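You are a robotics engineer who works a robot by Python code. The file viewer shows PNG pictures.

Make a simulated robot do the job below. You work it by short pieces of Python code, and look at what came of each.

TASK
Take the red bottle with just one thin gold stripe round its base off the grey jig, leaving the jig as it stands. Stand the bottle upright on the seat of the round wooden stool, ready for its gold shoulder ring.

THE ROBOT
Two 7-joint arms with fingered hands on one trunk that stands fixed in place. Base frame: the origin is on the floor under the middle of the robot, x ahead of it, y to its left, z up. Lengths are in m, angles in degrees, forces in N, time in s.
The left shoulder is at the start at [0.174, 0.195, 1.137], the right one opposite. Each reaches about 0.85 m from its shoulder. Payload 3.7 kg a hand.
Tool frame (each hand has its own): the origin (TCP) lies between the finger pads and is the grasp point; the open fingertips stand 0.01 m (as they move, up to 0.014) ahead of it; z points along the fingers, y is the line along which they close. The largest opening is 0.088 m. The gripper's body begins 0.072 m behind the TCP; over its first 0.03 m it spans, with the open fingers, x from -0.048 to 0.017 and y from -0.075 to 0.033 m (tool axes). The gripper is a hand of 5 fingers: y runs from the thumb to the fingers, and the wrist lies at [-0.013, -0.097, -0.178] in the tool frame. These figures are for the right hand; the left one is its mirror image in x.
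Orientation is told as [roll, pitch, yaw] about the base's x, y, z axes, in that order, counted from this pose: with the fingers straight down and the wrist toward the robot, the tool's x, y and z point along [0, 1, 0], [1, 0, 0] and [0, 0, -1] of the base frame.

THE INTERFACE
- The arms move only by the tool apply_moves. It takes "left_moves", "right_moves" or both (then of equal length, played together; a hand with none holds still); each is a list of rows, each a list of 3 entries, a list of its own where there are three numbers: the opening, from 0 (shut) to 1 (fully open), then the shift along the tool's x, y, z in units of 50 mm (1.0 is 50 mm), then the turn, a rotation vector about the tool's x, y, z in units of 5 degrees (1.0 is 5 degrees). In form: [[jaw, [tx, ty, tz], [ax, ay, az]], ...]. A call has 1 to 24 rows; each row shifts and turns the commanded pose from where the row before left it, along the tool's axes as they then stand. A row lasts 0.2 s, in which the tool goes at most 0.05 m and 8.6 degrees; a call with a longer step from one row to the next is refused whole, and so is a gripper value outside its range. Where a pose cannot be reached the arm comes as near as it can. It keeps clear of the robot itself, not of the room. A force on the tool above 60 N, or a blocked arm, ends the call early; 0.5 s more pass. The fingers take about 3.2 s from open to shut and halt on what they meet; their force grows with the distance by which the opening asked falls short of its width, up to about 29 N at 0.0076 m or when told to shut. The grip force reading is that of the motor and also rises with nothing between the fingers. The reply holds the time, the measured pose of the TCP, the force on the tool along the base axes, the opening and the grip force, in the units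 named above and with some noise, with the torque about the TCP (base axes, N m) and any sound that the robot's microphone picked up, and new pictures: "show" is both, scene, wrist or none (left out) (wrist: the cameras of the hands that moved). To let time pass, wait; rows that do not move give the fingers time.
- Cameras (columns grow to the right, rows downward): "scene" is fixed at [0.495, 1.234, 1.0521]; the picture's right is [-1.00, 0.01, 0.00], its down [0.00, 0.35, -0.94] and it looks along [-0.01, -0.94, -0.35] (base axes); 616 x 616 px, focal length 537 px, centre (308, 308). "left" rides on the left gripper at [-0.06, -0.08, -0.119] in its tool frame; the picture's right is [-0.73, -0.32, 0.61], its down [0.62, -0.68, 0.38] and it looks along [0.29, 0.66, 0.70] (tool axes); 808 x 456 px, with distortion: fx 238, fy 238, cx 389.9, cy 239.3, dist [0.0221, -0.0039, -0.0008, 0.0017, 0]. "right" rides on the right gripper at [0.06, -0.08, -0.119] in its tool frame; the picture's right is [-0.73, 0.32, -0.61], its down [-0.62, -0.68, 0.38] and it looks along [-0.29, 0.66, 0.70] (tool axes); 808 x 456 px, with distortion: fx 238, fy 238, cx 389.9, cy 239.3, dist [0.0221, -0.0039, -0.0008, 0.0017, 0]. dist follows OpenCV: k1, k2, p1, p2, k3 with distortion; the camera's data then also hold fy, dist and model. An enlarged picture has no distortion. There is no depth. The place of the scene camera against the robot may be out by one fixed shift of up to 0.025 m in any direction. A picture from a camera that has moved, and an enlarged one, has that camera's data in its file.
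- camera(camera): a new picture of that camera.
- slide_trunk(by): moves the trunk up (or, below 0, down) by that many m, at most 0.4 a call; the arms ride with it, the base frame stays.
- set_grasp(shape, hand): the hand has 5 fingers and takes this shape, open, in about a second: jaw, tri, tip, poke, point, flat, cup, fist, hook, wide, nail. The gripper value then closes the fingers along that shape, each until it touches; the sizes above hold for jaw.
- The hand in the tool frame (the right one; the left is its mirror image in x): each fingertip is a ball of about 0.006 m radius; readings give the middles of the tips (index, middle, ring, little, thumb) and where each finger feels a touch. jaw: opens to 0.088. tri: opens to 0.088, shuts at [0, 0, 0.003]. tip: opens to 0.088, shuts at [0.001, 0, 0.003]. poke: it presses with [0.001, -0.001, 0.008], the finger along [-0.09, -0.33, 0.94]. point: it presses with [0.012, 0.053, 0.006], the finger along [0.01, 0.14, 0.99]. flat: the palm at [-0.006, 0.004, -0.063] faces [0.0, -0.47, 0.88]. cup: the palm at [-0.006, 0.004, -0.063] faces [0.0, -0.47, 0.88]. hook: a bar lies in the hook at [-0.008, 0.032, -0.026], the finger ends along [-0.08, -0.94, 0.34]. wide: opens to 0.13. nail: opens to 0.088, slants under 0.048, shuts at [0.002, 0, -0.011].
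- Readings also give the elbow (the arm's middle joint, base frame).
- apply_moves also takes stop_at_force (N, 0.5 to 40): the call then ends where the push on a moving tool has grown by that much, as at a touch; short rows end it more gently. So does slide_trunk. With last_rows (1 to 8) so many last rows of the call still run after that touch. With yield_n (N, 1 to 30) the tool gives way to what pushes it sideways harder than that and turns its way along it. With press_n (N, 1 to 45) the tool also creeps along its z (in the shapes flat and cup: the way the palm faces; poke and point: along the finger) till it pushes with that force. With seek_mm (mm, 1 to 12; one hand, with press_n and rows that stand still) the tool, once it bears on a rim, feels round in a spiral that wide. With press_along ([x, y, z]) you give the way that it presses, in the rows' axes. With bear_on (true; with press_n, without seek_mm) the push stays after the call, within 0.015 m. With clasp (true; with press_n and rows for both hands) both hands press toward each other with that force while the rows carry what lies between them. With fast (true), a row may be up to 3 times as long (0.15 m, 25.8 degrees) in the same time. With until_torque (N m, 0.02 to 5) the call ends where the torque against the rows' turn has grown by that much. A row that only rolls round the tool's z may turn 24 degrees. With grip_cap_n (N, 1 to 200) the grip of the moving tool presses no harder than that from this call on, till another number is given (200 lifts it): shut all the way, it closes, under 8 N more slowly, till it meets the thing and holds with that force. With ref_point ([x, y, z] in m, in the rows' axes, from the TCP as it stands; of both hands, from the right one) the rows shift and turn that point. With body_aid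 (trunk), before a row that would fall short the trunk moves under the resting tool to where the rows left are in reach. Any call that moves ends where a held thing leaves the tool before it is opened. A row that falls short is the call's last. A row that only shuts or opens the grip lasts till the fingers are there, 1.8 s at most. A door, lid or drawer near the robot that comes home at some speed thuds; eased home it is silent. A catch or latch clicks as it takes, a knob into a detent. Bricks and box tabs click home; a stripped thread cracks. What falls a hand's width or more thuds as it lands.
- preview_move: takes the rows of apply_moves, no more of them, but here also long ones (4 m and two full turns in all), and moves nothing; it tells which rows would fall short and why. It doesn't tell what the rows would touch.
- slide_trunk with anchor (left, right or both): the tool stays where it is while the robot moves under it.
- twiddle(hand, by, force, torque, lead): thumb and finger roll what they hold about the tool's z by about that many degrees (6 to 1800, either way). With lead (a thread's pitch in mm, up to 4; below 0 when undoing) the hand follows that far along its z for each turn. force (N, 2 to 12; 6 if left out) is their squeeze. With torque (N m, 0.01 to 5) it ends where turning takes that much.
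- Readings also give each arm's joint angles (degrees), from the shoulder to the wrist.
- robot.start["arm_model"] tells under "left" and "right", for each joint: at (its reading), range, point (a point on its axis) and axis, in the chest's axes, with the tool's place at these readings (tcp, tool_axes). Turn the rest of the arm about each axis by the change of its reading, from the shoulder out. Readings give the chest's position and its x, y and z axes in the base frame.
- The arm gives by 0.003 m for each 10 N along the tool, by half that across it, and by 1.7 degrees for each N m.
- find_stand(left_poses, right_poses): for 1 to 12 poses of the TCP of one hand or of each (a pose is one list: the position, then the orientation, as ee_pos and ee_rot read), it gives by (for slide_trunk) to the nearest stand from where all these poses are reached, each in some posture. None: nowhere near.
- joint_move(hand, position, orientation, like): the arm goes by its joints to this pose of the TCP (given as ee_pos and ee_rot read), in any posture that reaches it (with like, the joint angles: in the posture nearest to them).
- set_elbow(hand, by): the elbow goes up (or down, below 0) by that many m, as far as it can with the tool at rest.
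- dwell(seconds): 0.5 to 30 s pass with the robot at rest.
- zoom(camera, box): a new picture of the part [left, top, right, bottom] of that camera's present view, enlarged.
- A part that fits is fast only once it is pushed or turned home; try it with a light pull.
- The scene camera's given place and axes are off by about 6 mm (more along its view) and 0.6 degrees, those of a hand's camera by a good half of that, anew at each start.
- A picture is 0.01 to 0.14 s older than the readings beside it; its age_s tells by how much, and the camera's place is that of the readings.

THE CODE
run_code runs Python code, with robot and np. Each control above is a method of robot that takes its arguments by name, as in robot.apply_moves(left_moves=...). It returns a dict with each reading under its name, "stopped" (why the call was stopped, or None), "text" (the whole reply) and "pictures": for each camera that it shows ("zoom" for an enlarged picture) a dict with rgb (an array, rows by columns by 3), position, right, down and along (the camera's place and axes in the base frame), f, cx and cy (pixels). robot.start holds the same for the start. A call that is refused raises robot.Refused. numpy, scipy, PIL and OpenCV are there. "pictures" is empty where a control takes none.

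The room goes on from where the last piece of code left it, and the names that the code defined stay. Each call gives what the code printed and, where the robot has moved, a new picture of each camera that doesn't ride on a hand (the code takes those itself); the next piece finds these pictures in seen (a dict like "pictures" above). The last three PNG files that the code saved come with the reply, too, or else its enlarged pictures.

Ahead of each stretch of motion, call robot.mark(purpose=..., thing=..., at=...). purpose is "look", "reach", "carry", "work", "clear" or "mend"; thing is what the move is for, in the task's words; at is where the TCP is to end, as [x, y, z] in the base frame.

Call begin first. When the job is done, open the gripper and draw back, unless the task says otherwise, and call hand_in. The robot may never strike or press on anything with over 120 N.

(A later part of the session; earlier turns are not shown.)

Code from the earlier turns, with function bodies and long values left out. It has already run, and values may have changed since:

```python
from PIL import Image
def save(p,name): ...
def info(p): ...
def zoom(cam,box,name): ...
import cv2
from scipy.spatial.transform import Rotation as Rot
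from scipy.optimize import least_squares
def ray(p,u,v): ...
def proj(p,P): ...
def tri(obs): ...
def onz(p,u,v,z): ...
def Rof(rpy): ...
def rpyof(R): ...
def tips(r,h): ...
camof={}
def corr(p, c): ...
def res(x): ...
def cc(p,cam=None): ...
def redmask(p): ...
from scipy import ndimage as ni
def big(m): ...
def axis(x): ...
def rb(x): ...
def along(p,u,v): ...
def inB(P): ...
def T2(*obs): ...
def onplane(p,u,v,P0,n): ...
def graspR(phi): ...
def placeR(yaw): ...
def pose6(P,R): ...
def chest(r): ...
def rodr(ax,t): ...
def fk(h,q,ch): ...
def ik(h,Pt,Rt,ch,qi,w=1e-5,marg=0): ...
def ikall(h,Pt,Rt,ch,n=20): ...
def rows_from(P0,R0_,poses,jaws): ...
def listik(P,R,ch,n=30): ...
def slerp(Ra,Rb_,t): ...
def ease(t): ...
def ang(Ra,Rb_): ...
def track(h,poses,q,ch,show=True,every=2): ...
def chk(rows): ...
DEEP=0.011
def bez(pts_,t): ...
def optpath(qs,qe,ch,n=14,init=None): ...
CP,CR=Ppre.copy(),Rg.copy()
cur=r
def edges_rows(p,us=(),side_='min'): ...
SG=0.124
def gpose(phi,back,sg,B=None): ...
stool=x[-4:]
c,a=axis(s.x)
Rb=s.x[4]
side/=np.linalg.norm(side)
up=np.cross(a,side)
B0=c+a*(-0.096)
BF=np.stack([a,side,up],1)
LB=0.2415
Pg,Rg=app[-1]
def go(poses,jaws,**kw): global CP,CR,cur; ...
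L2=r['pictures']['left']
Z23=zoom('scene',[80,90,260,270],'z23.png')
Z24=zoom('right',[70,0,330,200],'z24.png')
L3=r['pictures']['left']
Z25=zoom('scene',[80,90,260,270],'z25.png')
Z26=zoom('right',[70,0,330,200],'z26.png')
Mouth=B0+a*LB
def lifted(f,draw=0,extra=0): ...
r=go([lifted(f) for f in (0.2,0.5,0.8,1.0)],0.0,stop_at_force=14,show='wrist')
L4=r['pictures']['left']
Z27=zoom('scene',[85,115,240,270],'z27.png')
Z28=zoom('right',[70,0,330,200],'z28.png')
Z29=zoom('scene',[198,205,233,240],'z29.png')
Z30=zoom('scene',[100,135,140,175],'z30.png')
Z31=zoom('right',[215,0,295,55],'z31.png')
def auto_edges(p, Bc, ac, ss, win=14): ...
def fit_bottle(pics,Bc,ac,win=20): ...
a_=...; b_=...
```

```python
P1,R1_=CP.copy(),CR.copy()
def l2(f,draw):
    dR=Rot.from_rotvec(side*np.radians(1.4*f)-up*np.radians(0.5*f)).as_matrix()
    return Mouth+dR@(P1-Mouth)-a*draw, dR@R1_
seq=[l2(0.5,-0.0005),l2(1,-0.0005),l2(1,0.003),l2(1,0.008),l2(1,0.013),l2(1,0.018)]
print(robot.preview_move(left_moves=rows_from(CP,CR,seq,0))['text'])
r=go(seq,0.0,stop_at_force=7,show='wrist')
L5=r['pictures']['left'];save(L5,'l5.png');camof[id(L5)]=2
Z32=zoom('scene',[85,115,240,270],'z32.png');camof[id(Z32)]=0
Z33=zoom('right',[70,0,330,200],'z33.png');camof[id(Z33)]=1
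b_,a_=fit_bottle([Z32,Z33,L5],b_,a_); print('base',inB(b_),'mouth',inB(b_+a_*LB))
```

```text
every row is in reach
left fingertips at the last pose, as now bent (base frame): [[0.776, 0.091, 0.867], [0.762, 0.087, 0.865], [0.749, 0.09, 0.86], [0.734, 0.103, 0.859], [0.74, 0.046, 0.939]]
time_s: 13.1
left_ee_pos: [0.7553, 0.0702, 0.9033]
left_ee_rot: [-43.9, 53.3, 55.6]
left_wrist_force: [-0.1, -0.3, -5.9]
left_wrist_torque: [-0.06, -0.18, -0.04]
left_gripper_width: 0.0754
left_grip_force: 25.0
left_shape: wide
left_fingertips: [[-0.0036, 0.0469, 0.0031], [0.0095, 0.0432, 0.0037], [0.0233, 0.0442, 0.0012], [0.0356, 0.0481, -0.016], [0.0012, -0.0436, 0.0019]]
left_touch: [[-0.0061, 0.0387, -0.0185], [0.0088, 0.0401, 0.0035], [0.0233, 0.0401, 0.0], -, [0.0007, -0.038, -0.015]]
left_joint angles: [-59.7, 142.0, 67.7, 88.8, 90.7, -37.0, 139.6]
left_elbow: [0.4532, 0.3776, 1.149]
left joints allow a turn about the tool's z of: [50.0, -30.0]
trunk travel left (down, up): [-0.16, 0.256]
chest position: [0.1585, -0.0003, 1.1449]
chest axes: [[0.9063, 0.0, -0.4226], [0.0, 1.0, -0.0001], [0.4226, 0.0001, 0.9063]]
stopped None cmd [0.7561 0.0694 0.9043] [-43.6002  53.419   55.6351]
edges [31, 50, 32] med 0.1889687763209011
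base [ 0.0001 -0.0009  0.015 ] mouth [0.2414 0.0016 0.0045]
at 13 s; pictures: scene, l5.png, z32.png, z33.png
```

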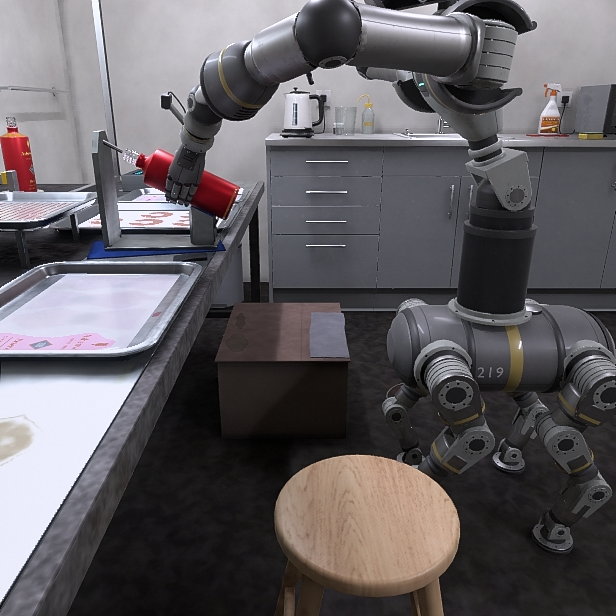

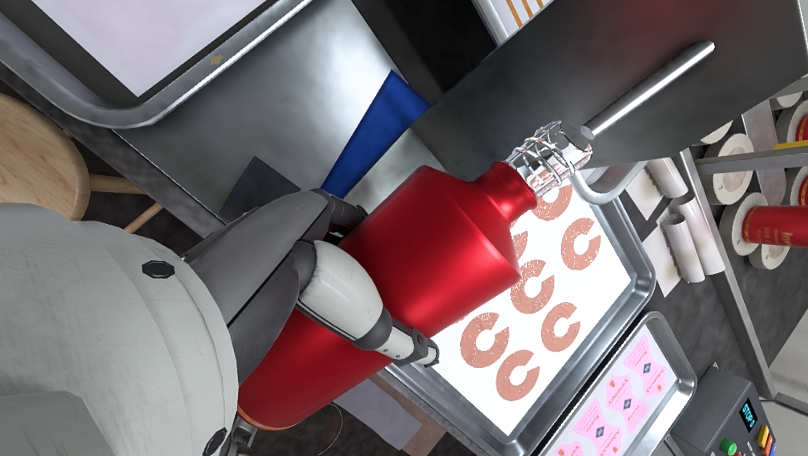

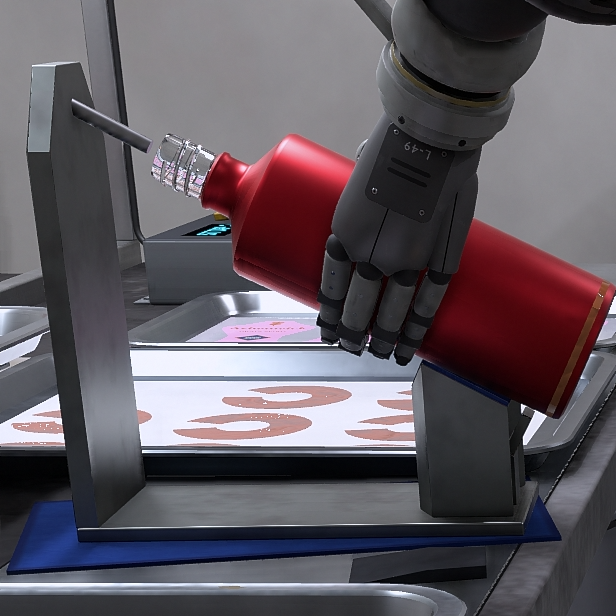

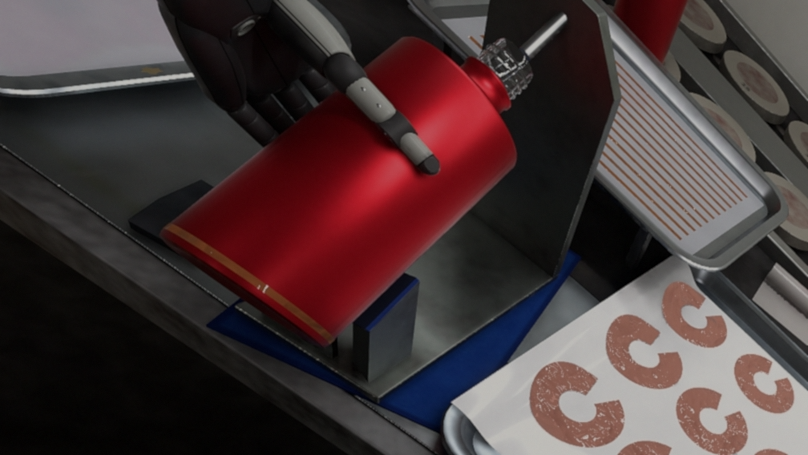

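```python
ch=chest(cur); qc=np.array(cur['left_joint angles'])
Pm,Rm=np.array(cur['left_ee_pos']),Rof(cur['left_ee_rot'])
aT=Rm.T@a_; bT=Rm.T@(b_-a_*0.0185-Pm); print('axis in tool',aT,'base in tool',bT)
Pl=CP+up*0.045-a*0.008
ql,e=ik('left',Pl,CR,ch,qc,w=2e-5); print(ql,e)
YAW=20
Rp=placeR(YAW); Pp=np.array([stool[0],stool[1],0.452+SG])+Rp[:,2]*DEEP; Pa=Pp+[0,0,0.04]
qa,e=ik('left',Pa,Rp,ch,np.array([2,22,5,60,74,55,60.])); print(qa,e)
Q,cst=optpath(ql,qa,ch); print(cst)
for q in Q:
    p,R,J,_=fk('left',q,ch); print(np.round(q),np.round(p,3),'base',np.round(p+R@bT,3),'axis',np.round(-R[:,0],2),'elb',np.round(J[3],2))
```

```text
axis in tool [-0.9995 -0.0155 -0.0263] base in tool [ 0.1236  0.0012 -0.0049]
[-54.7422 138.4406  67.5958  97.619   88.3894 -40.0946 145.5948] 2.792845311303766e-06
[ 2.3622 20.2898  6.6881 62.6581 76.4535 54.8518 59.4268] 2.3624717020744347e-07
0.07366542290783581
[-55. 138.  68.  98.  88. -40. 146.] [0.728 0.068 0.94 ] base [0.614 0.066 0.89 ] axis [0.91 0.05 0.41] elb [0.44 0.39 1.17]
[-52. 129.  62. 105.  87. -34. 142.] [0.7   0.114 0.932] base [0.589 0.114 0.877] axis [0.89 0.04 0.45] elb [0.41 0.44 1.17]
[-49. 120.  56. 111.  86. -28. 136.] [0.671 0.16  0.922] base [0.563 0.16  0.862] axis [0.87 0.04 0.49] elb [0.36 0.47 1.17]
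[-47. 111.  50. 115.  84. -23. 130.] [0.643 0.204 0.91 ] base [0.539 0.202 0.843] axis [0.83 0.06 0.55] elb [0.32 0.5  1.16]
[-44. 102.  43. 117.  82. -17. 123.] [0.615 0.247 0.896] base [0.517 0.241 0.822] axis [0.79 0.08 0.61] elb [0.27 0.52 1.15]
[-42.  92.  37. 118.  80. -12. 116.] [0.588 0.287 0.88 ] base [0.497 0.277 0.797] axis [0.73 0.12 0.67] elb [0.21 0.53 1.13]
[-39.  83.  31. 118.  78.  -8. 108.] [0.563 0.324 0.86 ] base [0.48  0.309 0.769] axis [0.66 0.16 0.73] elb [0.16 0.53 1.1 ]
[-35.  74.  25. 116.  77.  -3. 100.] [0.54  0.358 0.836] base [0.466 0.339 0.738] axis [0.58 0.19 0.79] elb [0.12 0.52 1.07]
[-32.  65.  19. 113.  76.   3.  92.] [0.519 0.39  0.809] base [0.457 0.367 0.704] axis [0.48 0.22 0.85] elb [0.08 0.5  1.04]
[-28.  57.  15. 109.  75.   9.  85.] [0.5   0.419 0.78 ] base [0.449 0.395 0.67 ] axis [0.39 0.23 0.89] elb [0.05 0.48 1.01]
[-24.  49.  12. 103.  75.  15.  79.] [0.482 0.446 0.751] base [0.442 0.421 0.636] axis [0.29 0.23 0.93] elb [0.03 0.45 0.98]
[-20.  42.   9.  97.  75.  22.  73.] [0.465 0.471 0.722] base [0.436 0.448 0.604] axis [0.2  0.21 0.96] elb [0.02 0.42 0.94]
[-16.  35.   7.  90.  75.  30.  68.] [0.448 0.493 0.693] base [0.429 0.474 0.573] axis [0.12 0.17 0.98] elb [0.02 0.39 0.91]
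[-11.  29.   6.  82.  75.  38.  64.] [0.432 0.514 0.666] base [0.42  0.501 0.543] axis [0.06 0.12 0.99] elb [0.03 0.36 0.88]
[-5. 24.  6. 73. 76. 46. 61.] [0.416 0.534 0.64 ] base [0.409 0.527 0.517] axis [0.02 0.06 1.  ] elb [0.05 0.34 0.86]
[ 2. 20.  7. 63. 76. 55. 59.] [0.399 0.552 0.616] base [0.394 0.551 0.492] axis [-0. -0.  1.] elb [0.08 0.31 0.84]
at 13 s; pictures: none, as the robot has not moved
```

```python
from scipy.interpolate import CubicSpline
cs=CubicSpline(np.linspace(0,1,len(Q)),Q)
tt=np.linspace(0,1,200); PPs=np.array([fk('left',cs(t),ch)[0] for t in tt]); S=np.r_[0,np.cumsum(np.linalg.norm(np.diff(PPs,axis=0),axis=1))]
def upright(Rnom,aT):
    v=Rnom@aT; ax_=np.cross(v,[0,0,1.]); n_=np.linalg.norm(ax_); return Rot.from_rotvec(ax_/n_*np.arcsin(n_)).as_matrix()@Rnom
Ru=upright(Rp,aT); Pu=np.array([stool[0],stool[1],0.452+0.04])-Ru@bT
w=np.array([0,0,0,4,13,23,32,38,42,44,44,44,44,44,44,43,41,39,36,32,27,21,14,6.]); fr=np.cumsum(w)/w.sum()
lf=np.array([0.12,0.36,0.64,0.86,0.97]+[1]*19)
car=[]
for f,l in zip(fr,lf):
    p,R,_,_=fk('left',cs(np.interp(f*S[-1],S,tt)),ch)
    car.append((p+(CP-Pl)*(1-l)+(Pu-Pa)*f, Rot.from_rotvec(f*Rot.from_matrix(Ru@Rp.T).as_rotvec()).as_matrix()@R))
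track('left',car,qc,ch,every=1)
rows=rows_from(CP,CR,car+[(Pu-[0,0,0.055],Ru)],0); print(S[-1],chk(rows[:-1]))
print(robot.preview_move(left_moves=rows[:-1])['text'])
print(robot.preview_move(left_moves=rows_from(CP,CR,car[1:]+[(Pu-[0,0,0.055],Ru)],0))['text'])
```

```text
0 [-59. 142.  68.  90.  91. -37. 140.] 0.0 tcp [0.753 0.069 0.909] elb [0.45 0.38 1.15] wr [0.67 0.18 1.06]
1 [-58. 141.  68.  92.  90. -38. 142.] 0.0 tcp [0.746 0.069 0.917] elb [0.45 0.38 1.16] wr [0.66 0.18 1.07]
2 [-56. 140.  67.  95.  89. -39. 143.] 0.0 tcp [0.738 0.068 0.927] elb [0.45 0.39 1.17] wr [0.65 0.17 1.08]
3 [-55. 138.  67.  97.  89. -39. 145.] 0.0 tcp [0.73  0.071 0.934] elb [0.44 0.4  1.17] wr [0.64 0.18 1.08]
4 [-55. 135.  67. 100.  88. -39. 144.] 0.0 tcp [0.72  0.082 0.936] elb [0.43 0.41 1.17] wr [0.63 0.19 1.08]
5 [-55. 131.  66. 103.  87. -37. 142.] 0.0 tcp [0.707 0.102 0.934] elb [0.41 0.43 1.17] wr [0.62 0.21 1.08]
6 [-55. 125.  66. 107.  85. -35. 139.] 0.0 tcp [0.69  0.13  0.928] elb [0.39 0.45 1.16] wr [0.6  0.24 1.07]
7 [-56. 118.  65. 111.  84. -32. 135.] 0.0 tcp [0.669 0.162 0.921] elb [0.36 0.48 1.15] wr [0.57 0.28 1.06]
8 [-57. 110.  63. 114.  83. -28. 130.] 0.0 tcp [0.647 0.198 0.912] elb [0.32 0.5  1.14] wr [0.54 0.32 1.04]
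9 [-59. 102.  62. 117.  83. -23. 123.] 0.0 tcp [0.623 0.234 0.9  ] elb [0.27 0.51 1.13] wr [0.51 0.35 1.02]
10 [-61.  95.  59. 118.  83. -17. 116.] 0.0 tcp [0.599 0.27  0.887] elb [0.23 0.52 1.12] wr [0.47 0.39 1.  ]
11 [-64.  88.  57. 118.  82.  -9. 111.] 0.0 tcp [0.575 0.304 0.871] elb [0.19 0.53 1.12] wr [0.44 0.42 0.97]
12 [-52.  82.  40. 117.  72.  -2. 113.] 0.0001 tcp [0.552 0.337 0.851] elb [0.16 0.53 1.11] wr [0.4  0.44 0.94]
13 [-37.  72.  24. 115.  68.   1. 108.] 0.0 tcp [0.531 0.369 0.827] elb [0.11 0.52 1.07] wr [0.36 0.45 0.9 ]
14 [-31.  62.  19. 112.  64.   3. 102.] 0.0 tcp [0.511 0.399 0.8  ] elb [0.07 0.49 1.03] wr [0.33 0.46 0.87]
15 [-26.  51.  16. 107.  60.   6.  96.] 0.0 tcp [0.492 0.427 0.771] elb [0.04 0.46 0.99] wr [0.3  0.46 0.83]
16 [-22.  41.  16. 102.  57.   9.  90.] 0.0 tcp [0.475 0.453 0.743] elb [0.02 0.42 0.95] wr [0.28 0.46 0.79]
17 [-18.  31.  17.  97.  55.  14.  85.] 0.0 tcp [0.458 0.476 0.715] elb [0.01 0.37 0.91] wr [0.26 0.45 0.75]
18 [-13.  23.  19.  90.  54.  19.  79.] 0.0 tcp [0.443 0.497 0.688] elb [0.01 0.34 0.88] wr [0.25 0.44 0.71]
19 [-8. 17. 21. 84. 53. 24. 74.] 0.0 tcp [0.429 0.515 0.665] elb [0.03 0.3  0.86] wr [0.25 0.42 0.68]
20 [-4. 13. 23. 77. 52. 30. 71.] 0.0 tcp [0.417 0.529 0.645] elb [0.05 0.28 0.84] wr [0.25 0.41 0.65]
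21 [ 0. 10. 25. 71. 52. 35. 68.] 0.0 tcp [0.407 0.541 0.63 ] elb [0.07 0.27 0.83] wr [0.25 0.41 0.63]
22 [ 4.  9. 27. 67. 52. 39. 66.] 0.0 tcp [0.4   0.548 0.62 ] elb [0.08 0.26 0.82] wr [0.26 0.4  0.62]
23 [ 5.  8. 28. 65. 52. 41. 65.] 0.0 tcp [0.397 0.551 0.615] elb [0.09 0.26 0.82] wr [0.26 0.4  0.61]
0.6899134848855321 (np.float64(45.06495441518008), np.float64(9.959951410402065))
every row is in reach
left fingertips at the last pose, as now bent (base frame): [[0.382, 0.598, 0.619], [0.383, 0.594, 0.606], [0.381, 0.594, 0.592], [0.363, 0.591, 0.58], [0.412, 0.512, 0.615]]
every row is in reach
left fingertips at the last pose, as now bent (base frame): [[0.382, 0.598, 0.564], [0.383, 0.594, 0.551], [0.381, 0.594, 0.537], [0.363, 0.591, 0.524], [0.412, 0.512, 0.56]]
at 13 s; pictures: scene
```

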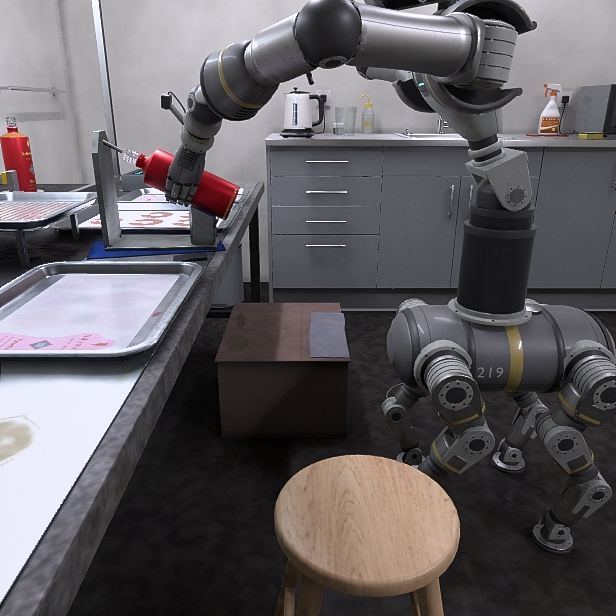

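```python
Rs=[fk('left',cs(t),ch)[1] for t in tt]
dS=np.maximum(np.linalg.norm(np.diff(PPs,axis=0),axis=1)/0.05,np.array([ang(Rs[i],Rs[i+1]) for i in range(199)])/8.6); S=np.r_[0,np.cumsum(dS)]
w=np.array([0,0,0,4,13,24,34,41,44,44,44,44,44,44,44,44,44,44,43,40,34,26,17,7.]); fr=np.cumsum(w)/w.sum()
car=[]
for f,l in zip(fr,lf):
    p,R,_,_=fk('left',cs(np.interp(f*S[-1],S,tt)),ch)
    car.append((p+(CP-Pl)*(1-l)+(Pu-Pa)*f, Rot.from_rotvec(f*Rot.from_matrix(Ru@Rp.T).as_rotvec()).as_matrix()@R))
qs=track('left',car,qc,ch,every=3)
rows=rows_from(CP,CR,car,0); m_=chk(rows); print(m_)
pv=robot.preview_move(left_moves=rows)['text']; print(pv)
assert pv.startswith('every row') and m_[0]<50 and m_[1]<8.6
robot.mark(purpose='carry',thing='red bottle, to stand upright on the seat of the round wooden stool',at=[float(v) for v in Pu-[0,0,0.04]])
r=go(car,0.0,show='wrist')
L6=r['pictures']['left'];save(L6,'l6.png');camof[id(L6)]=2
Z34=zoom('scene',[250,330,510,590],'z34.png');camof[id(Z34)]=0
Z35=zoom('scene',[70,100,250,280],'z35.png');camof[id(Z35)]=0
```

```text
0 [-59. 142.  68.  90.  91. -37. 140.] 0.0 tcp [0.753 0.069 0.909] elb [0.45 0.38 1.15] wr [0.67 0.18 1.06]
3 [-55. 138.  67.  97.  88. -39. 144.] 0.0 tcp [0.729 0.072 0.934] elb [0.44 0.4  1.17] wr [0.64 0.18 1.08]
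6 [-56. 122.  65. 108.  85. -34. 138.] 0.0 tcp [0.683 0.141 0.926] elb [0.38 0.46 1.16] wr [0.59 0.26 1.06]
9 [-61.  96.  60. 118.  82. -18. 118.] 0.0 tcp [0.603 0.263 0.889] elb [0.24 0.52 1.13] wr [0.48 0.38 1.  ]
12 [-35.  69.  22. 114.  66.   1. 107.] 0.0 tcp [0.526 0.377 0.82 ] elb [0.1  0.51 1.06] wr [0.36 0.46 0.9 ]
15 [-21.  39.  16. 101.  56.  10.  90.] 0.0 tcp [0.472 0.457 0.738] elb [0.01 0.41 0.94] wr [0.27 0.46 0.78]
18 [-9. 18. 21. 85. 52. 23. 76.] 0.0 tcp [0.431 0.512 0.669] elb [0.03 0.31 0.86] wr [0.25 0.43 0.68]
21 [ 2.  9. 27. 69. 51. 37. 67.] 0.0 tcp [0.403 0.545 0.625] elb [0.07 0.26 0.83] wr [0.26 0.4  0.62]
23 [ 5.  8. 28. 65. 51. 40. 66.] 0.0 tcp [0.397 0.551 0.615] elb [0.09 0.25 0.82] wr [0.26 0.4  0.61]
(np.float64(51.33157574864465), np.float64(8.76825301693537))
every row is in reach
left fingertips at the last pose, as now bent (base frame): [[0.382, 0.597, 0.619], [0.383, 0.593, 0.606], [0.381, 0.593, 0.592], [0.363, 0.591, 0.579], [0.412, 0.511, 0.615]]
Traceback (most recent call last):
  File "code32", line 11, in <module>
    assert pv.startswith('every row') and m_[0]<50 and m_[1]<8.6
           ^^^^^^^^^^^^^^^^^^^^^^^^^^^^^^^^^^^^^^^^^^^^^^^^^^^^^
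AssertionError
at 13 s; pictures: scene
```

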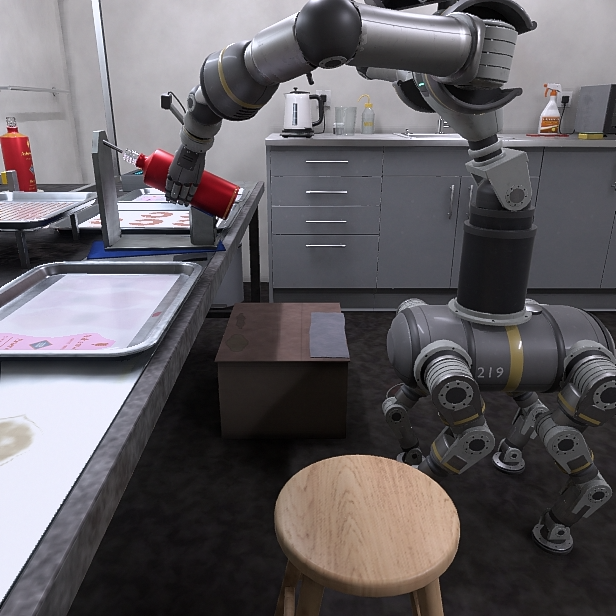

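```python
w=np.array([0,0,0,6,18,30,39,43,44,44,44,44,44,44,44,44,44,44,44,43,39,31,20,8.]); fr=np.cumsum(w)/w.sum()
car=[]
for f,l in zip(fr,lf):
    p,R,_,_=fk('left',cs(np.interp(f*S[-1],S,tt)),ch)
    car.append((p+(CP-Pl)*(1-l)+(Pu-Pa)*f, Rot.from_rotvec(f*Rot.from_matrix(Ru@Rp.T).as_rotvec()).as_matrix()@R))
qs=track('left',car,qc,ch,every=3)
rows=rows_from(CP,CR,car,0); m_=chk(rows); print(m_)
pv=robot.preview_move(left_moves=rows)['text']; print(pv)
assert pv.startswith('every row') and m_[0]<50 and m_[1]<8.6
robot.mark(purpose='carry',thing='red bottle, to stand upright on the seat of the round wooden stool',at=[float(v) for v in Pu-[0,0,0.04]])
r=go(car,0.0,show='wrist')
L6=r['pictures']['left'];save(L6,'l6.png');camof[id(L6)]=2
Z34=zoom('scene',[250,330,510,590],'z34.png');camof[id(Z34)]=0
Z35=zoom('scene',[70,100,250,280],'z35.png');camof[id(Z35)]=0
```

```text
0 [-59. 142.  68.  90.  91. -37. 140.] 0.0 tcp [0.753 0.069 0.909] elb [0.45 0.38 1.15] wr [0.67 0.18 1.06]
3 [-55. 138.  67.  97.  88. -39. 144.] 0.0 tcp [0.728 0.074 0.934] elb [0.44 0.4  1.17] wr [0.64 0.18 1.08]
6 [-56. 119.  65. 110.  85. -33. 136.] 0.0 tcp [0.674 0.154 0.923] elb [0.36 0.47 1.15] wr [0.58 0.27 1.06]
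9 [-61.  94.  59. 118.  82. -17. 116.] 0.0 tcp [0.598 0.272 0.886] elb [0.23 0.52 1.12] wr [0.47 0.39 0.99]
12 [-34.  69.  22. 114.  67.   1. 105.] 0.0 tcp [0.525 0.379 0.819] elb [0.1  0.51 1.06] wr [0.35 0.46 0.89]
15 [-21.  40.  16. 102.  58.  10.  89.] 0.0 tcp [0.474 0.455 0.74 ] elb [0.01 0.41 0.94] wr [0.28 0.46 0.78]
18 [-10.  19.  20.  86.  53.  22.  76.] 0.0 tcp [0.434 0.508 0.673] elb [0.02 0.31 0.87] wr [0.25 0.43 0.69]
21 [ 2. 10. 26. 70. 53. 37. 67.] 0.0 tcp [0.404 0.544 0.626] elb [0.07 0.26 0.83] wr [0.26 0.4  0.62]
23 [ 5.  8. 27. 65. 53. 41. 65.] 0.0 tcp [0.397 0.551 0.615] elb [0.09 0.26 0.82] wr [0.26 0.4  0.61]
(np.float64(48.76869257462852), np.float64(8.3341268853664))
every row is in reach
left fingertips at the last pose, as now bent (base frame): [[0.382, 0.597, 0.619], [0.383, 0.593, 0.606], [0.381, 0.593, 0.592], [0.363, 0.591, 0.58], [0.412, 0.512, 0.615]]
time_s: 18.4
left_ee_pos: [0.3946, 0.5534, 0.6121]
left_ee_rot: [-88.3, 0.7, 110.2]
left_wrist_force: [-0.2, 0.4, -5.2]
left_wrist_torque: [-0.03, -0.05, -0.02]
left_gripper_width: 0.0783
left_grip_force: 25.2
left_shape: wide
left_fingertips: [[-0.0037, 0.0495, 0.0024], [0.0101, 0.0418, 0.0026], [0.025, 0.0427, 0.0009], [0.036, 0.0487, -0.0168], [0.0011, -0.0452, 0.0019]]
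left_touch: [[-0.0053, 0.0373, -0.0159], [0.0097, 0.0391, 0.0036], [0.024, 0.0393, 0.0002], -, [0.0005, -0.0394, -0.0158]]
left_joint angles: [8.3, 3.1, 37.5, 64.3, 36.3, 36.2, 72.8]
left_elbow: [0.1049, 0.2332, 0.812]
left joints allow a turn about the tool's z of: [40.0, -180.0]
trunk travel left (down, up): [-0.16, 0.256]
chest position: [0.156, 0.0007, 1.1442]
chest axes: [[0.9074, -0.0002, -0.4204], [0.0, 1.0, -0.0005], [0.4204, 0.0004, 0.9074]]
stopped None cmd [0.3966 0.5514 0.6154] [-88.4941   0.8854 110.0116]
at 18 s; pictures: scene, l6.png, z34.png, z35.png
```

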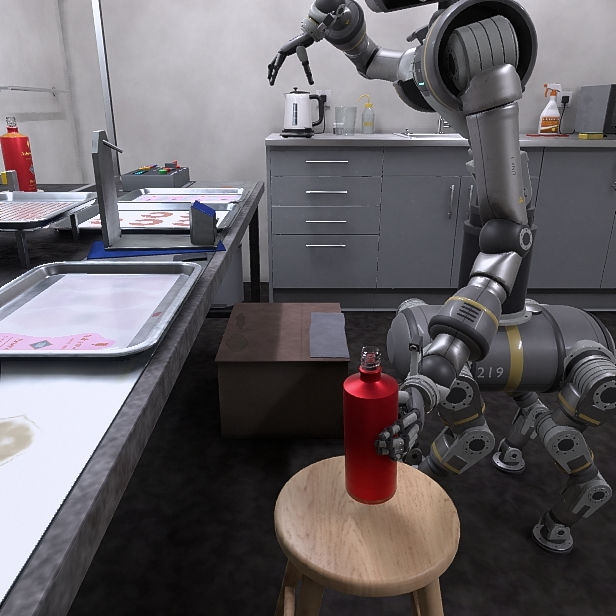

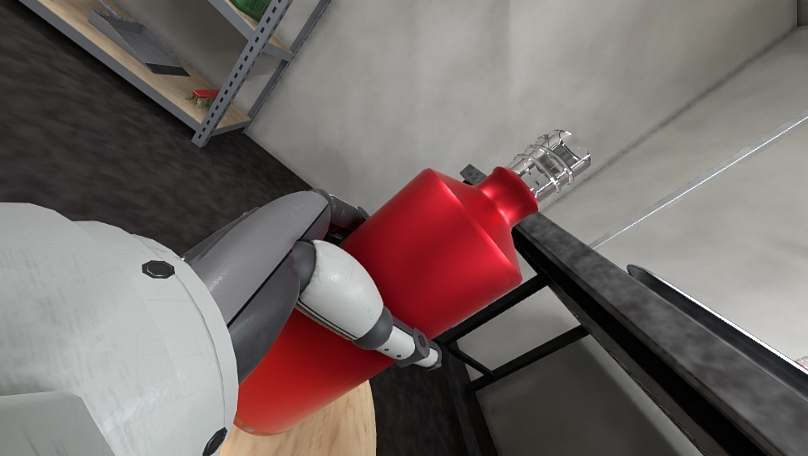

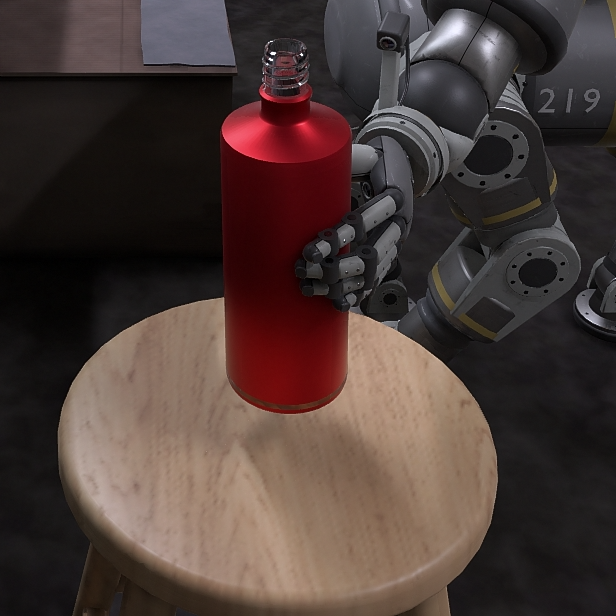

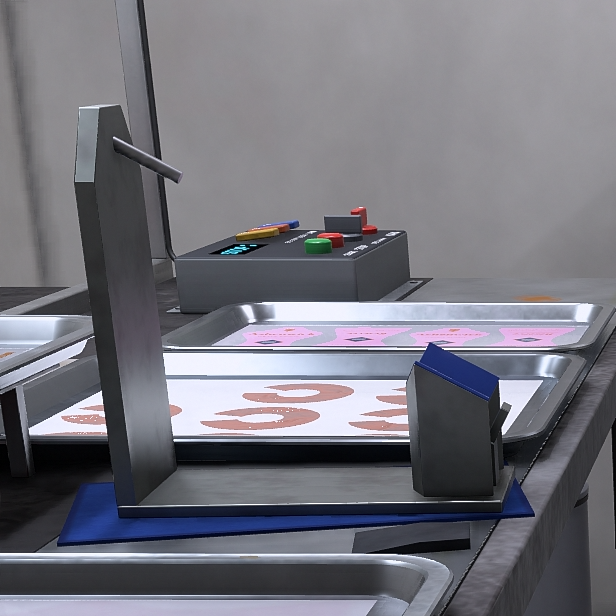

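```python
def redmask(p):
    a=p['rgb'].astype(float); return (a[...,0]>1.9*a[...,1]+6)&(a[...,0]>1.6*a[...,2]+6)
Pm,Rm=np.array(cur['left_ee_pos']),Rof(cur['left_ee_rot'])
rr_=robot.camera(camera='left'); L7=rr_['pictures']['left'];camof[id(L7)]=2; print(L7['position'],L6['position'])
b2,a2=fit_bottle([Z34,L7],Pm+Rm@bT,Rm@aT); print(b2,a2,np.degrees(np.arccos(a2[2])))
im=Z34['rgb'].copy()
th=np.linspace(0,2*np.pi,60)
for s_ in (0,0.185):
    for u,v in proj(cc(Z34),b2+a2*s_+Rb*np.stack([np.cos(th),np.sin(th),0*th],1)): cv2.circle(im,(int(round(u)),int(round(v))),1,(0,255,0),-1)
Image.fromarray(im).save('ov.png')
```

```text
[0.3107 0.4382 0.6775] [0.3107 0.4382 0.6775]
edges [43, 22] med 0.47302797789596646
[0.3842 0.5513 0.4887] [0.061  0.025  0.9978] 3.7795302084658795
at 18 s; pictures: ov.png
```

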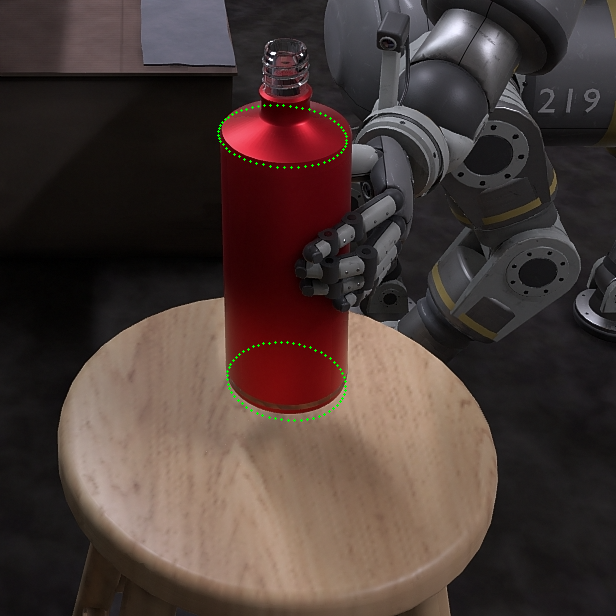

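```python
Z36=zoom('scene',[285,340,455,510],'z36.png');camof[id(Z36)]=0
Z37=zoom('left',[220,110,610,450],'z37.png');camof[id(Z37)]=2
def auto_edges(p,Bc,ac,ss,win=14):
    im=p['rgb'].astype(float); ch_=(im[...,0]-im[...,1])/(im.sum(2)+30); q=cc(p); out=[]
    for s_ in ss:
        C=Bc+ac*s_; v=C-q['position']; v-=ac*(v@ac); D=np.linalg.norm(v); v/=D; w=np.cross(ac,v)
        for sg in (1,-1):
            nrm=sg*w*np.sqrt(1-(Rb/D)**2)-v*Rb/D
            e0=proj(q,C+nrm*Rb)[0]; t=proj(q,C+nrm*Rb+ac*0.005)[0]-e0; t/=np.linalg.norm(t); d=np.array([-t[1],t[0]])
            if d@(proj(q,C+nrm*(Rb+0.002))[0]-e0)<0: d=-d
            k=np.arange(-win,win,0.25); uv=e0+k[:,None]*d
            if uv.min()<0 or uv[:,0].max()>im.shape[1]-1 or uv[:,1].max()>im.shape[0]-1: continue
            val=ni.map_coordinates(ch_,[uv[:,1],uv[:,0]],order=1); g=ni.gaussian_filter1d(val,2,order=1); i=np.argmin(g)
            if 4<i<len(k)-5 and g[i]<-0.008: out.append((p,*uv[i]))
    return out
b2,a2=fit_bottle([Z36,Z37],Pm+Rm@bT,np.array([0.02,0.02,1])/1.0004,win=16); print(b2,a2,np.degrees(np.arccos(a2[2])))
for p,nm in ((Z36,'ov1.png'),(Z37,'ov2.png')):
    im=p['rgb'].copy(); u1=np.cross(a2,[0,1,0]);u1/=np.linalg.norm(u1);u2=np.cross(a2,u1)
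    for s_,r_ in ((0,Rb),(0.185,Rb),(LB,0.0118)):
        for u,v in proj(cc(p),b2+a2*s_+r_*(np.outer(np.cos(th),u1)+np.outer(np.sin(th),u2))): cv2.circle(im,(int(round(u)),int(round(v))),1,(0,255,0),-1)
    for _,u,v in auto_edges(p,b2,a2,np.arange(0.015,0.18,0.006),7): cv2.circle(im,(int(round(u)),int(round(v))),1,(0,255,255),-1)
    Image.fromarray(im).save(nm)
```

```text
edges [45, 24] med 0.3013626896207558
[0.3845 0.5497 0.4888] [0.0563 0.0312 0.9979] 3.6915621138184607
at 18 s; pictures: z37.png, ov1.png, ov2.png
```

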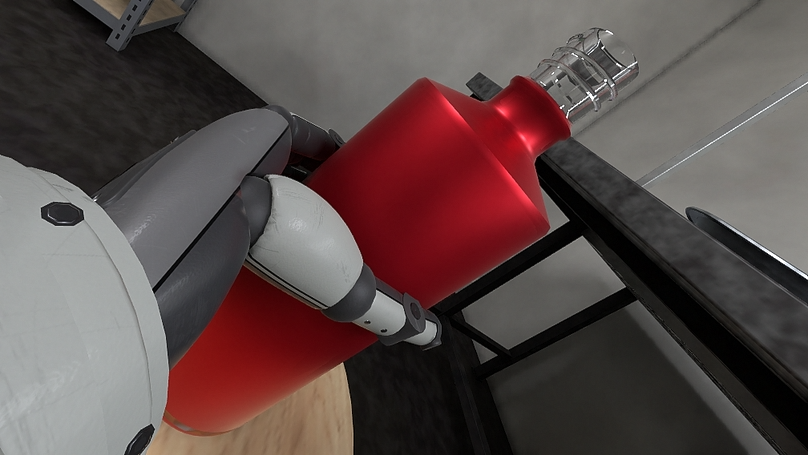

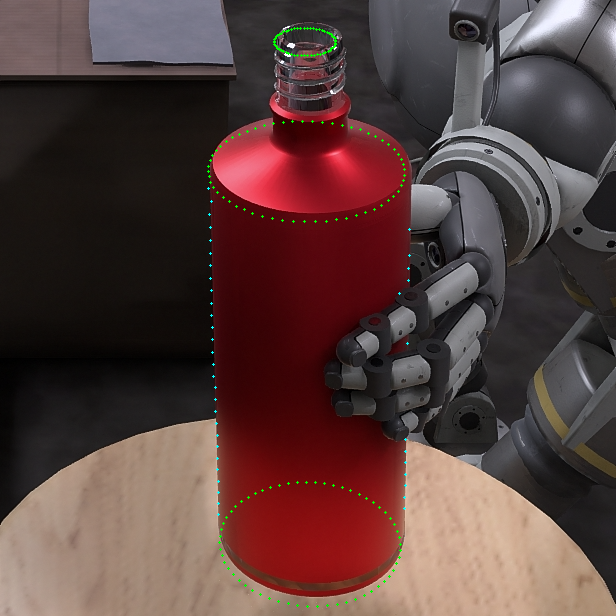

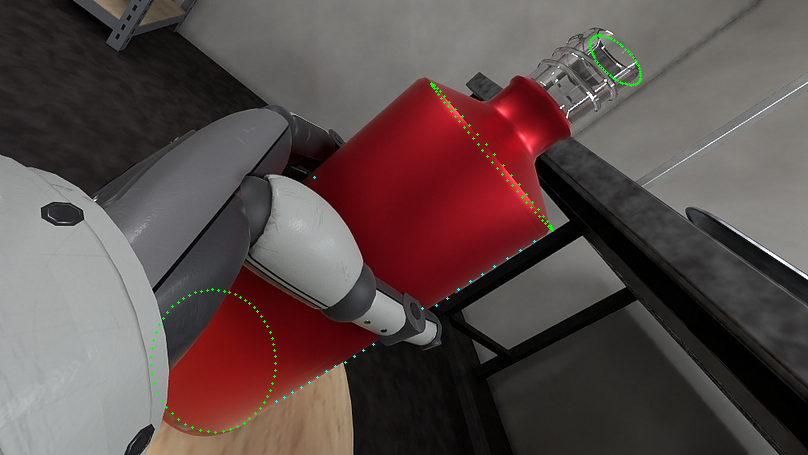

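```python
for nm,p,bb,aa in (('L2',L2,B0,a),('L3',L3,B0,a),('L5',L5,b_-a_*0.0185,a_)):
    b3,a3=fit_bottle([p],bb,aa,win=9); print(nm,(b3-bb)@BF,np.degrees((a3-aa)@Rg))
for p in (L6,Z37):
    b3,a3=fit_bottle([p],Pm+Rm@np.array([0.124,0,-0.009]),np.array([0.02,0.02,1])/1.0004,win=12); print(b3,a3,np.degrees(a3[:2]))
# scene only: rims and sides
q=cc(Z36)
rim=[(0.185,Rb,u,v) for u,v in [(213,170),(230,193),(265,208),(310,213),(355,208),(392,190),(411,165),(250,124),(372,124)]]+[(0.002,Rb,u,v) for u,v in [(228,562),(260,587),(310,596),(360,587),(392,565)]]
sd=[(212,200),(213,280),(215,360),(217,440),(219,520),(411,200),(410,260),(406,460),(404,520)]
def f(x):
    a_=np.array([x[3],x[4],1]);a_/=np.linalg.norm(a_);r=[]
    for s_,r_,u,v in rim:
        o,d=ray(q,u,v);C=x[:3]+a_*s_;P=o+d*((C-o)@a_)/(d@a_);r.append((np.linalg.norm(P-C)-r_)*0.6)
    for u,v in sd:
        o,d=ray(q,u,v);n_=np.cross(a_,d);r.append(abs((x[:3]-o)@n_)/np.linalg.norm(n_)-Rb)
    o,d=ray(q,309,36); r+=list(np.cross(x[:3]+a_*LB-o,d))
    return np.array(r)*1000
s=least_squares(f,[0.385,0.55,0.49,0,0]);print(s.x,np.degrees(s.x[3:]),np.round(s.fun,1))
```

```text
edges [35] med 0.10257575060582114
L2 [0.     0.0071 0.0074] [0.0796 1.097  2.8138]
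edges [35] med 0.08733827741210648
L3 [-0.0006 -0.0002  0.0014] [ 0.0015 -0.2676  0.3094]
edges [34] med 0.16144917533628816
L5 [0.0001 0.002  0.0026] [0.0333 0.4452 0.705 ]
edges [33] med 0.14914660770026789
[0.3728 0.5407 0.4889] [0.0861 0.0552 0.9948] [4.9309 3.1633]
edges [31] med 0.1189216268983398
[0.3779 0.5446 0.4886] [0.0531 0.027  0.9982] [3.042  1.5451]
[0.3846 0.5543 0.4952 0.0517 0.0355] [2.9615 2.0329] [-0.1  0.3  0.  -0.5 -0.6 -0.9  0.3 -0.7  0.2  0.7  0.6 -0.5 -0.8 -0.3
  0.   0.4  0.4  0.4  0.4  0.7  0.8  0.9  0.6  1.4 -0.3  0.2]
at 18 s; pictures: none, as the robot has not moved
```

```python
an=np.array([0.052,0.031,1]);an/=np.linalg.norm(an); bn=np.array([0.383,0.550,0.490])
rv=np.cross(an,[0,0,1.])
P2,R2=CP.copy(),CR.copy()
dz=list(np.arange(1,6)*0.005)+list(0.025+np.arange(1,16)*0.002)
seq=[]
for i,d in enumerate(dz):
    f=min(1,(i+1)/5); dR=Rot.from_rotvec(rv*f).as_matrix()
    seq.append((bn+dR@(P2-bn)+np.array([0.006*f,0,-d]),dR@R2))
pv=robot.preview_move(left_moves=rows_from(CP,CR,seq,0))['text']; assert pv.startswith('every row'),pv
r=go(seq,0.0,stop_at_force=4,show='none')
Z38=zoom('scene',[280,355,455,530],'z38.png');camof[id(Z38)]=0
Z39=zoom('left',[220,110,610,450],'z39.png');camof[id(Z39)]=2
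```

```text
time_s: 22.1
left_ee_pos: [0.3966, 0.5472, 0.5741]
left_ee_rot: [-91.8, 0.3, 110.0]
left_wrist_force: [0.6, 0.7, -2.8]
left_wrist_torque: [0.04, 0.05, -0.02]
left_gripper_width: 0.0773
left_grip_force: 24.6
left_shape: wide
left_fingertips: [[-0.004, 0.0484, 0.0022], [0.0096, 0.0408, 0.0033], [0.0228, 0.0419, 0.0024], [0.036, 0.0487, -0.0168], [0.0005, -0.0457, 0.0017]]
left_touch: [[-0.0047, 0.0371, -0.0172], [0.01, 0.0382, 0.003], [0.0232, 0.0385, 0.001], -, [0.0, -0.0403, -0.0149]]
left_joint angles: [15.7, 8.9, 32.0, 41.7, 33.4, 52.0, 82.2]
left_elbow: [0.1459, 0.2633, 0.8111]
left joints allow a turn about the tool's z of: [10.0, -80.0]
trunk travel left (down, up): [-0.16, 0.256]
chest position: [0.1559, 0.0005, 1.1442]
chest axes: [[0.9073, -0.0001, -0.4204], [0.0, 1.0, -0.0003], [0.4204, 0.0003, 0.9073]]
stopped in row 16 (left hand): the force on the tool changed by as much as was asked; the commanded pose now lies on the row's line, as far along as the tool got
stopped stopped in row 16 (left hand): the force on the tool changed by as much as was asked; the commanded pose now lies on the row's line, as far along as the tool got cmd [0.3966 0.5472 0.5741] [-91.8   0.3 110. ]
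at 22 s; pictures: scene, z38.png, z39.png
```

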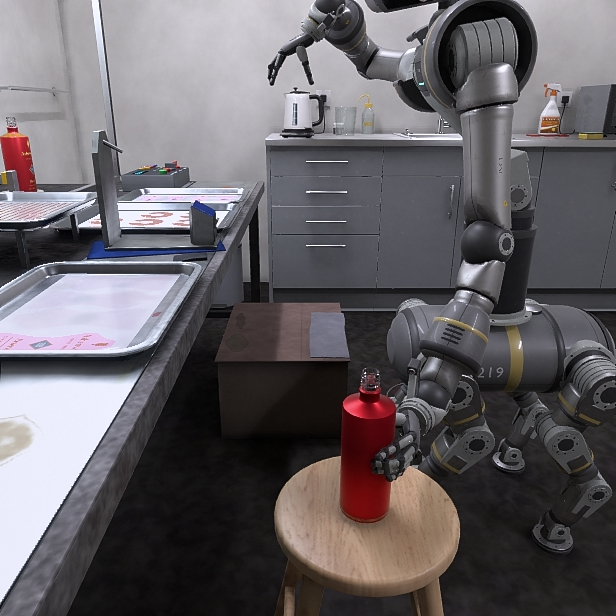

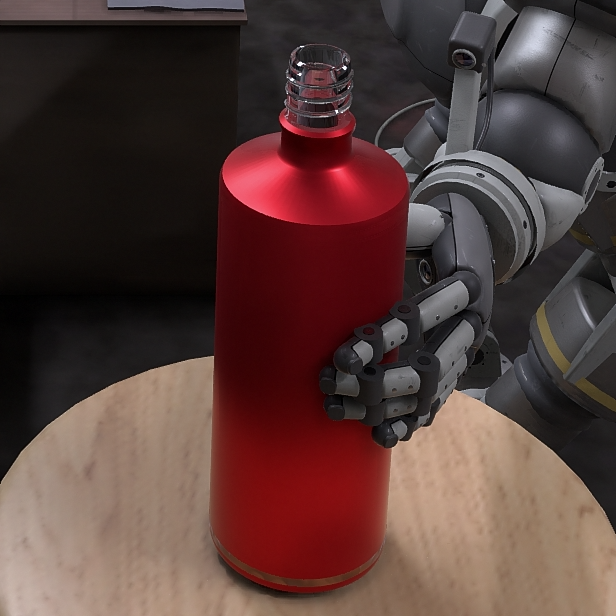

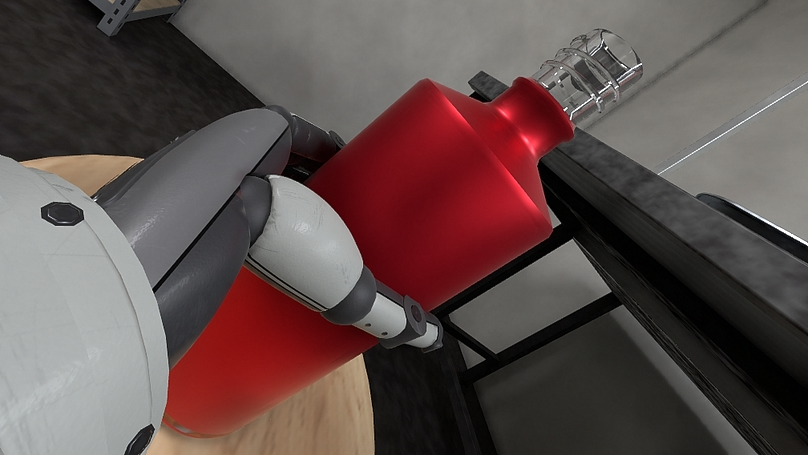

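```python
Pend=CP-CR[:,2]*0.11+np.array([0,0,0.22])
robot.mark(purpose='clear',thing='red bottle standing on the stool: let go and draw back',at=[float(v) for v in Pend])
Pd=CP-np.array([0,0,0.0007])
r=go([(Pd,CR),(Pd,CR)],[0.0,0.9],show='wrist')
save(r['pictures']['left'],'l8.png')
Z40=zoom('scene',[280,355,455,530],'z40.png');camof[id(Z40)]=0
```

```text
time_s: 24.2
left_ee_pos: [0.394, 0.5483, 0.5746]
left_ee_rot: [-91.8, 0.3, 110.0]
left_wrist_force: [-0.9, -0.4, 0.3]
left_wrist_torque: [-0.01, -0.01, -0.01]
left_gripper_width: 0.1177
left_grip_force: 0.1
left_shape: wide
left_fingertips: [[-0.0046, 0.064, -0.0072], [0.0096, 0.0636, -0.0047], [0.0236, 0.065, -0.0086], [0.0381, 0.0643, -0.0298], [0.0004, -0.0654, -0.0076]]
left_joint angles: [15.5, 8.9, 32.0, 41.7, 33.4, 52.1, 82.3]
left_elbow: [0.1459, 0.2633, 0.8111]
left joints allow a turn about the tool's z of: [10.0, -80.0]
trunk travel left (down, up): [-0.16, 0.256]
chest position: [0.1557, 0.0002, 1.1443]
chest axes: [[0.9075, 0.0, -0.4201], [0.0, 1.0, 0.0], [0.4201, 0.0, 0.9075]]
stopped None cmd [0.3966 0.5472 0.5734] [-91.8   0.3 110. ]
at 24 s; pictures: scene, l8.png, z40.png
```

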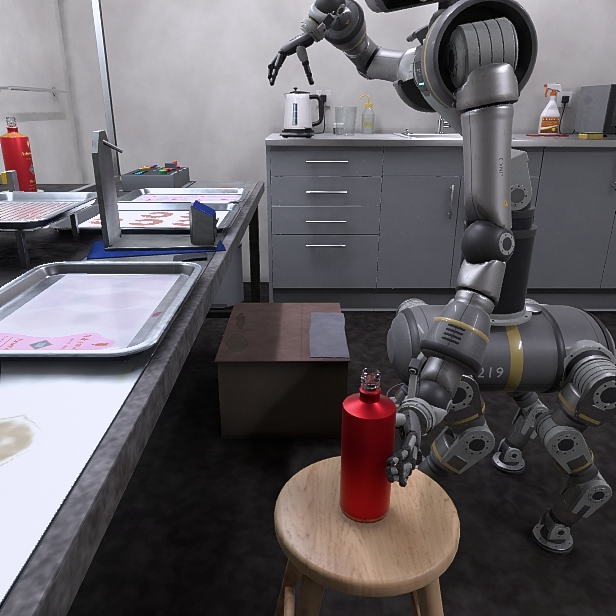

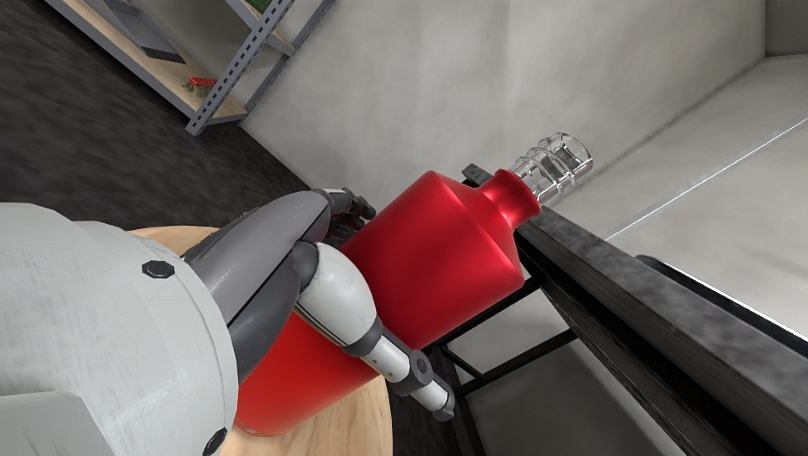

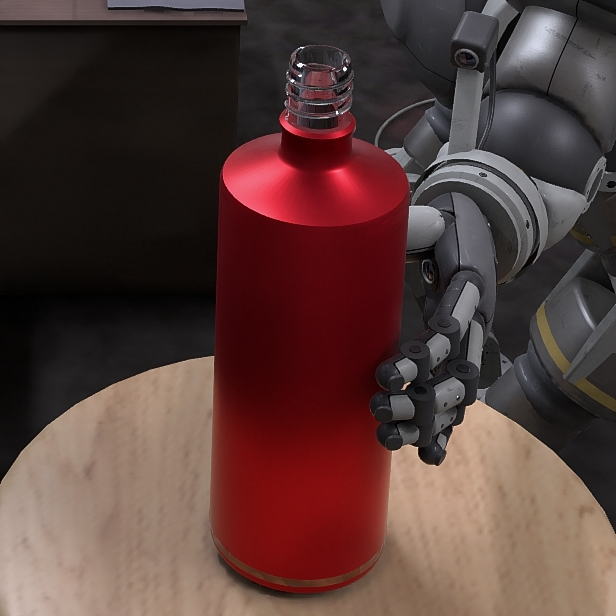

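```python
zb=CR[:,2].copy(); zb[2]=0; zb/=np.linalg.norm(zb)
Pend=CP-zb*0.12+np.array([0,0,0.19])
n=11
ret=[(bez([CP,CP-zb*0.095+[0,0,0.06],Pend],ease((i+1)/n)),CR) for i in range(n)]
track('left',ret,np.array(cur['left_joint angles']),chest(cur),every=1)
rows=rows_from(CP,CR,ret,0.9);print(chk(rows)); print(robot.preview_move(left_moves=rows)['text'])
```

```text
0 [15.  8. 32. 44. 34. 51. 82.] 0.0 tcp [0.392 0.546 0.576] elb [0.14 0.26 0.81] wr [0.26 0.39 0.56]
1 [11.  6. 33. 50. 34. 49. 81.] 0.0 tcp [0.382 0.542 0.584] elb [0.12 0.25 0.81] wr [0.25 0.39 0.57]
2 [ 7.  4. 34. 57. 35. 46. 79.] 0.0 tcp [0.366 0.536 0.598] elb [0.1  0.23 0.81] wr [0.23 0.38 0.58]
3 [ 2.  1. 36. 66. 36. 43. 78.] 0.0 tcp [0.349 0.53  0.616] elb [0.07 0.22 0.82] wr [0.22 0.38 0.6 ]
4 [-2. -2. 37. 75. 36. 40. 77.] 0.0 tcp [0.332 0.524 0.638] elb [0.04 0.2  0.83] wr [0.2  0.37 0.62]
5 [-6. -5. 38. 83. 37. 36. 76.] 0.0 tcp [0.316 0.518 0.664] elb [0.02 0.19 0.84] wr [0.18 0.37 0.65]
6 [-10.  -8.  40.  91.  38.  32.  74.] 0.0 tcp [0.304 0.513 0.692] elb [0.   0.17 0.85] wr [0.17 0.36 0.67]
7 [-13. -10.  41.  98.  39.  28.  73.] 0.0 tcp [0.295 0.51  0.718] elb [-0.01  0.16  0.86] wr [0.16 0.36 0.7 ]
8 [-15. -12.  43. 104.  40.  25.  72.] 0.0 tcp [0.288 0.508 0.741] elb [-0.02  0.15  0.87] wr [0.15 0.36 0.72]
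9 [-16. -14.  44. 107.  41.  23.  72.] 0.0 tcp [0.285 0.507 0.757] elb [-0.02  0.14  0.87] wr [0.15 0.35 0.74]
10 [-16. -14.  44. 109.  41.  22.  72.] 0.0 tcp [0.284 0.506 0.763] elb [-0.02  0.13  0.87] wr [0.15 0.35 0.75]
(np.float64(30.559497481729636), np.float64(0.0))
every row is in reach
left fingertips at the last pose, as now bent (base frame): [[0.253, 0.564, 0.768], [0.255, 0.565, 0.754], [0.252, 0.565, 0.74], [0.233, 0.557, 0.724], [0.297, 0.443, 0.763]]
at 24 s; pictures: scene
```

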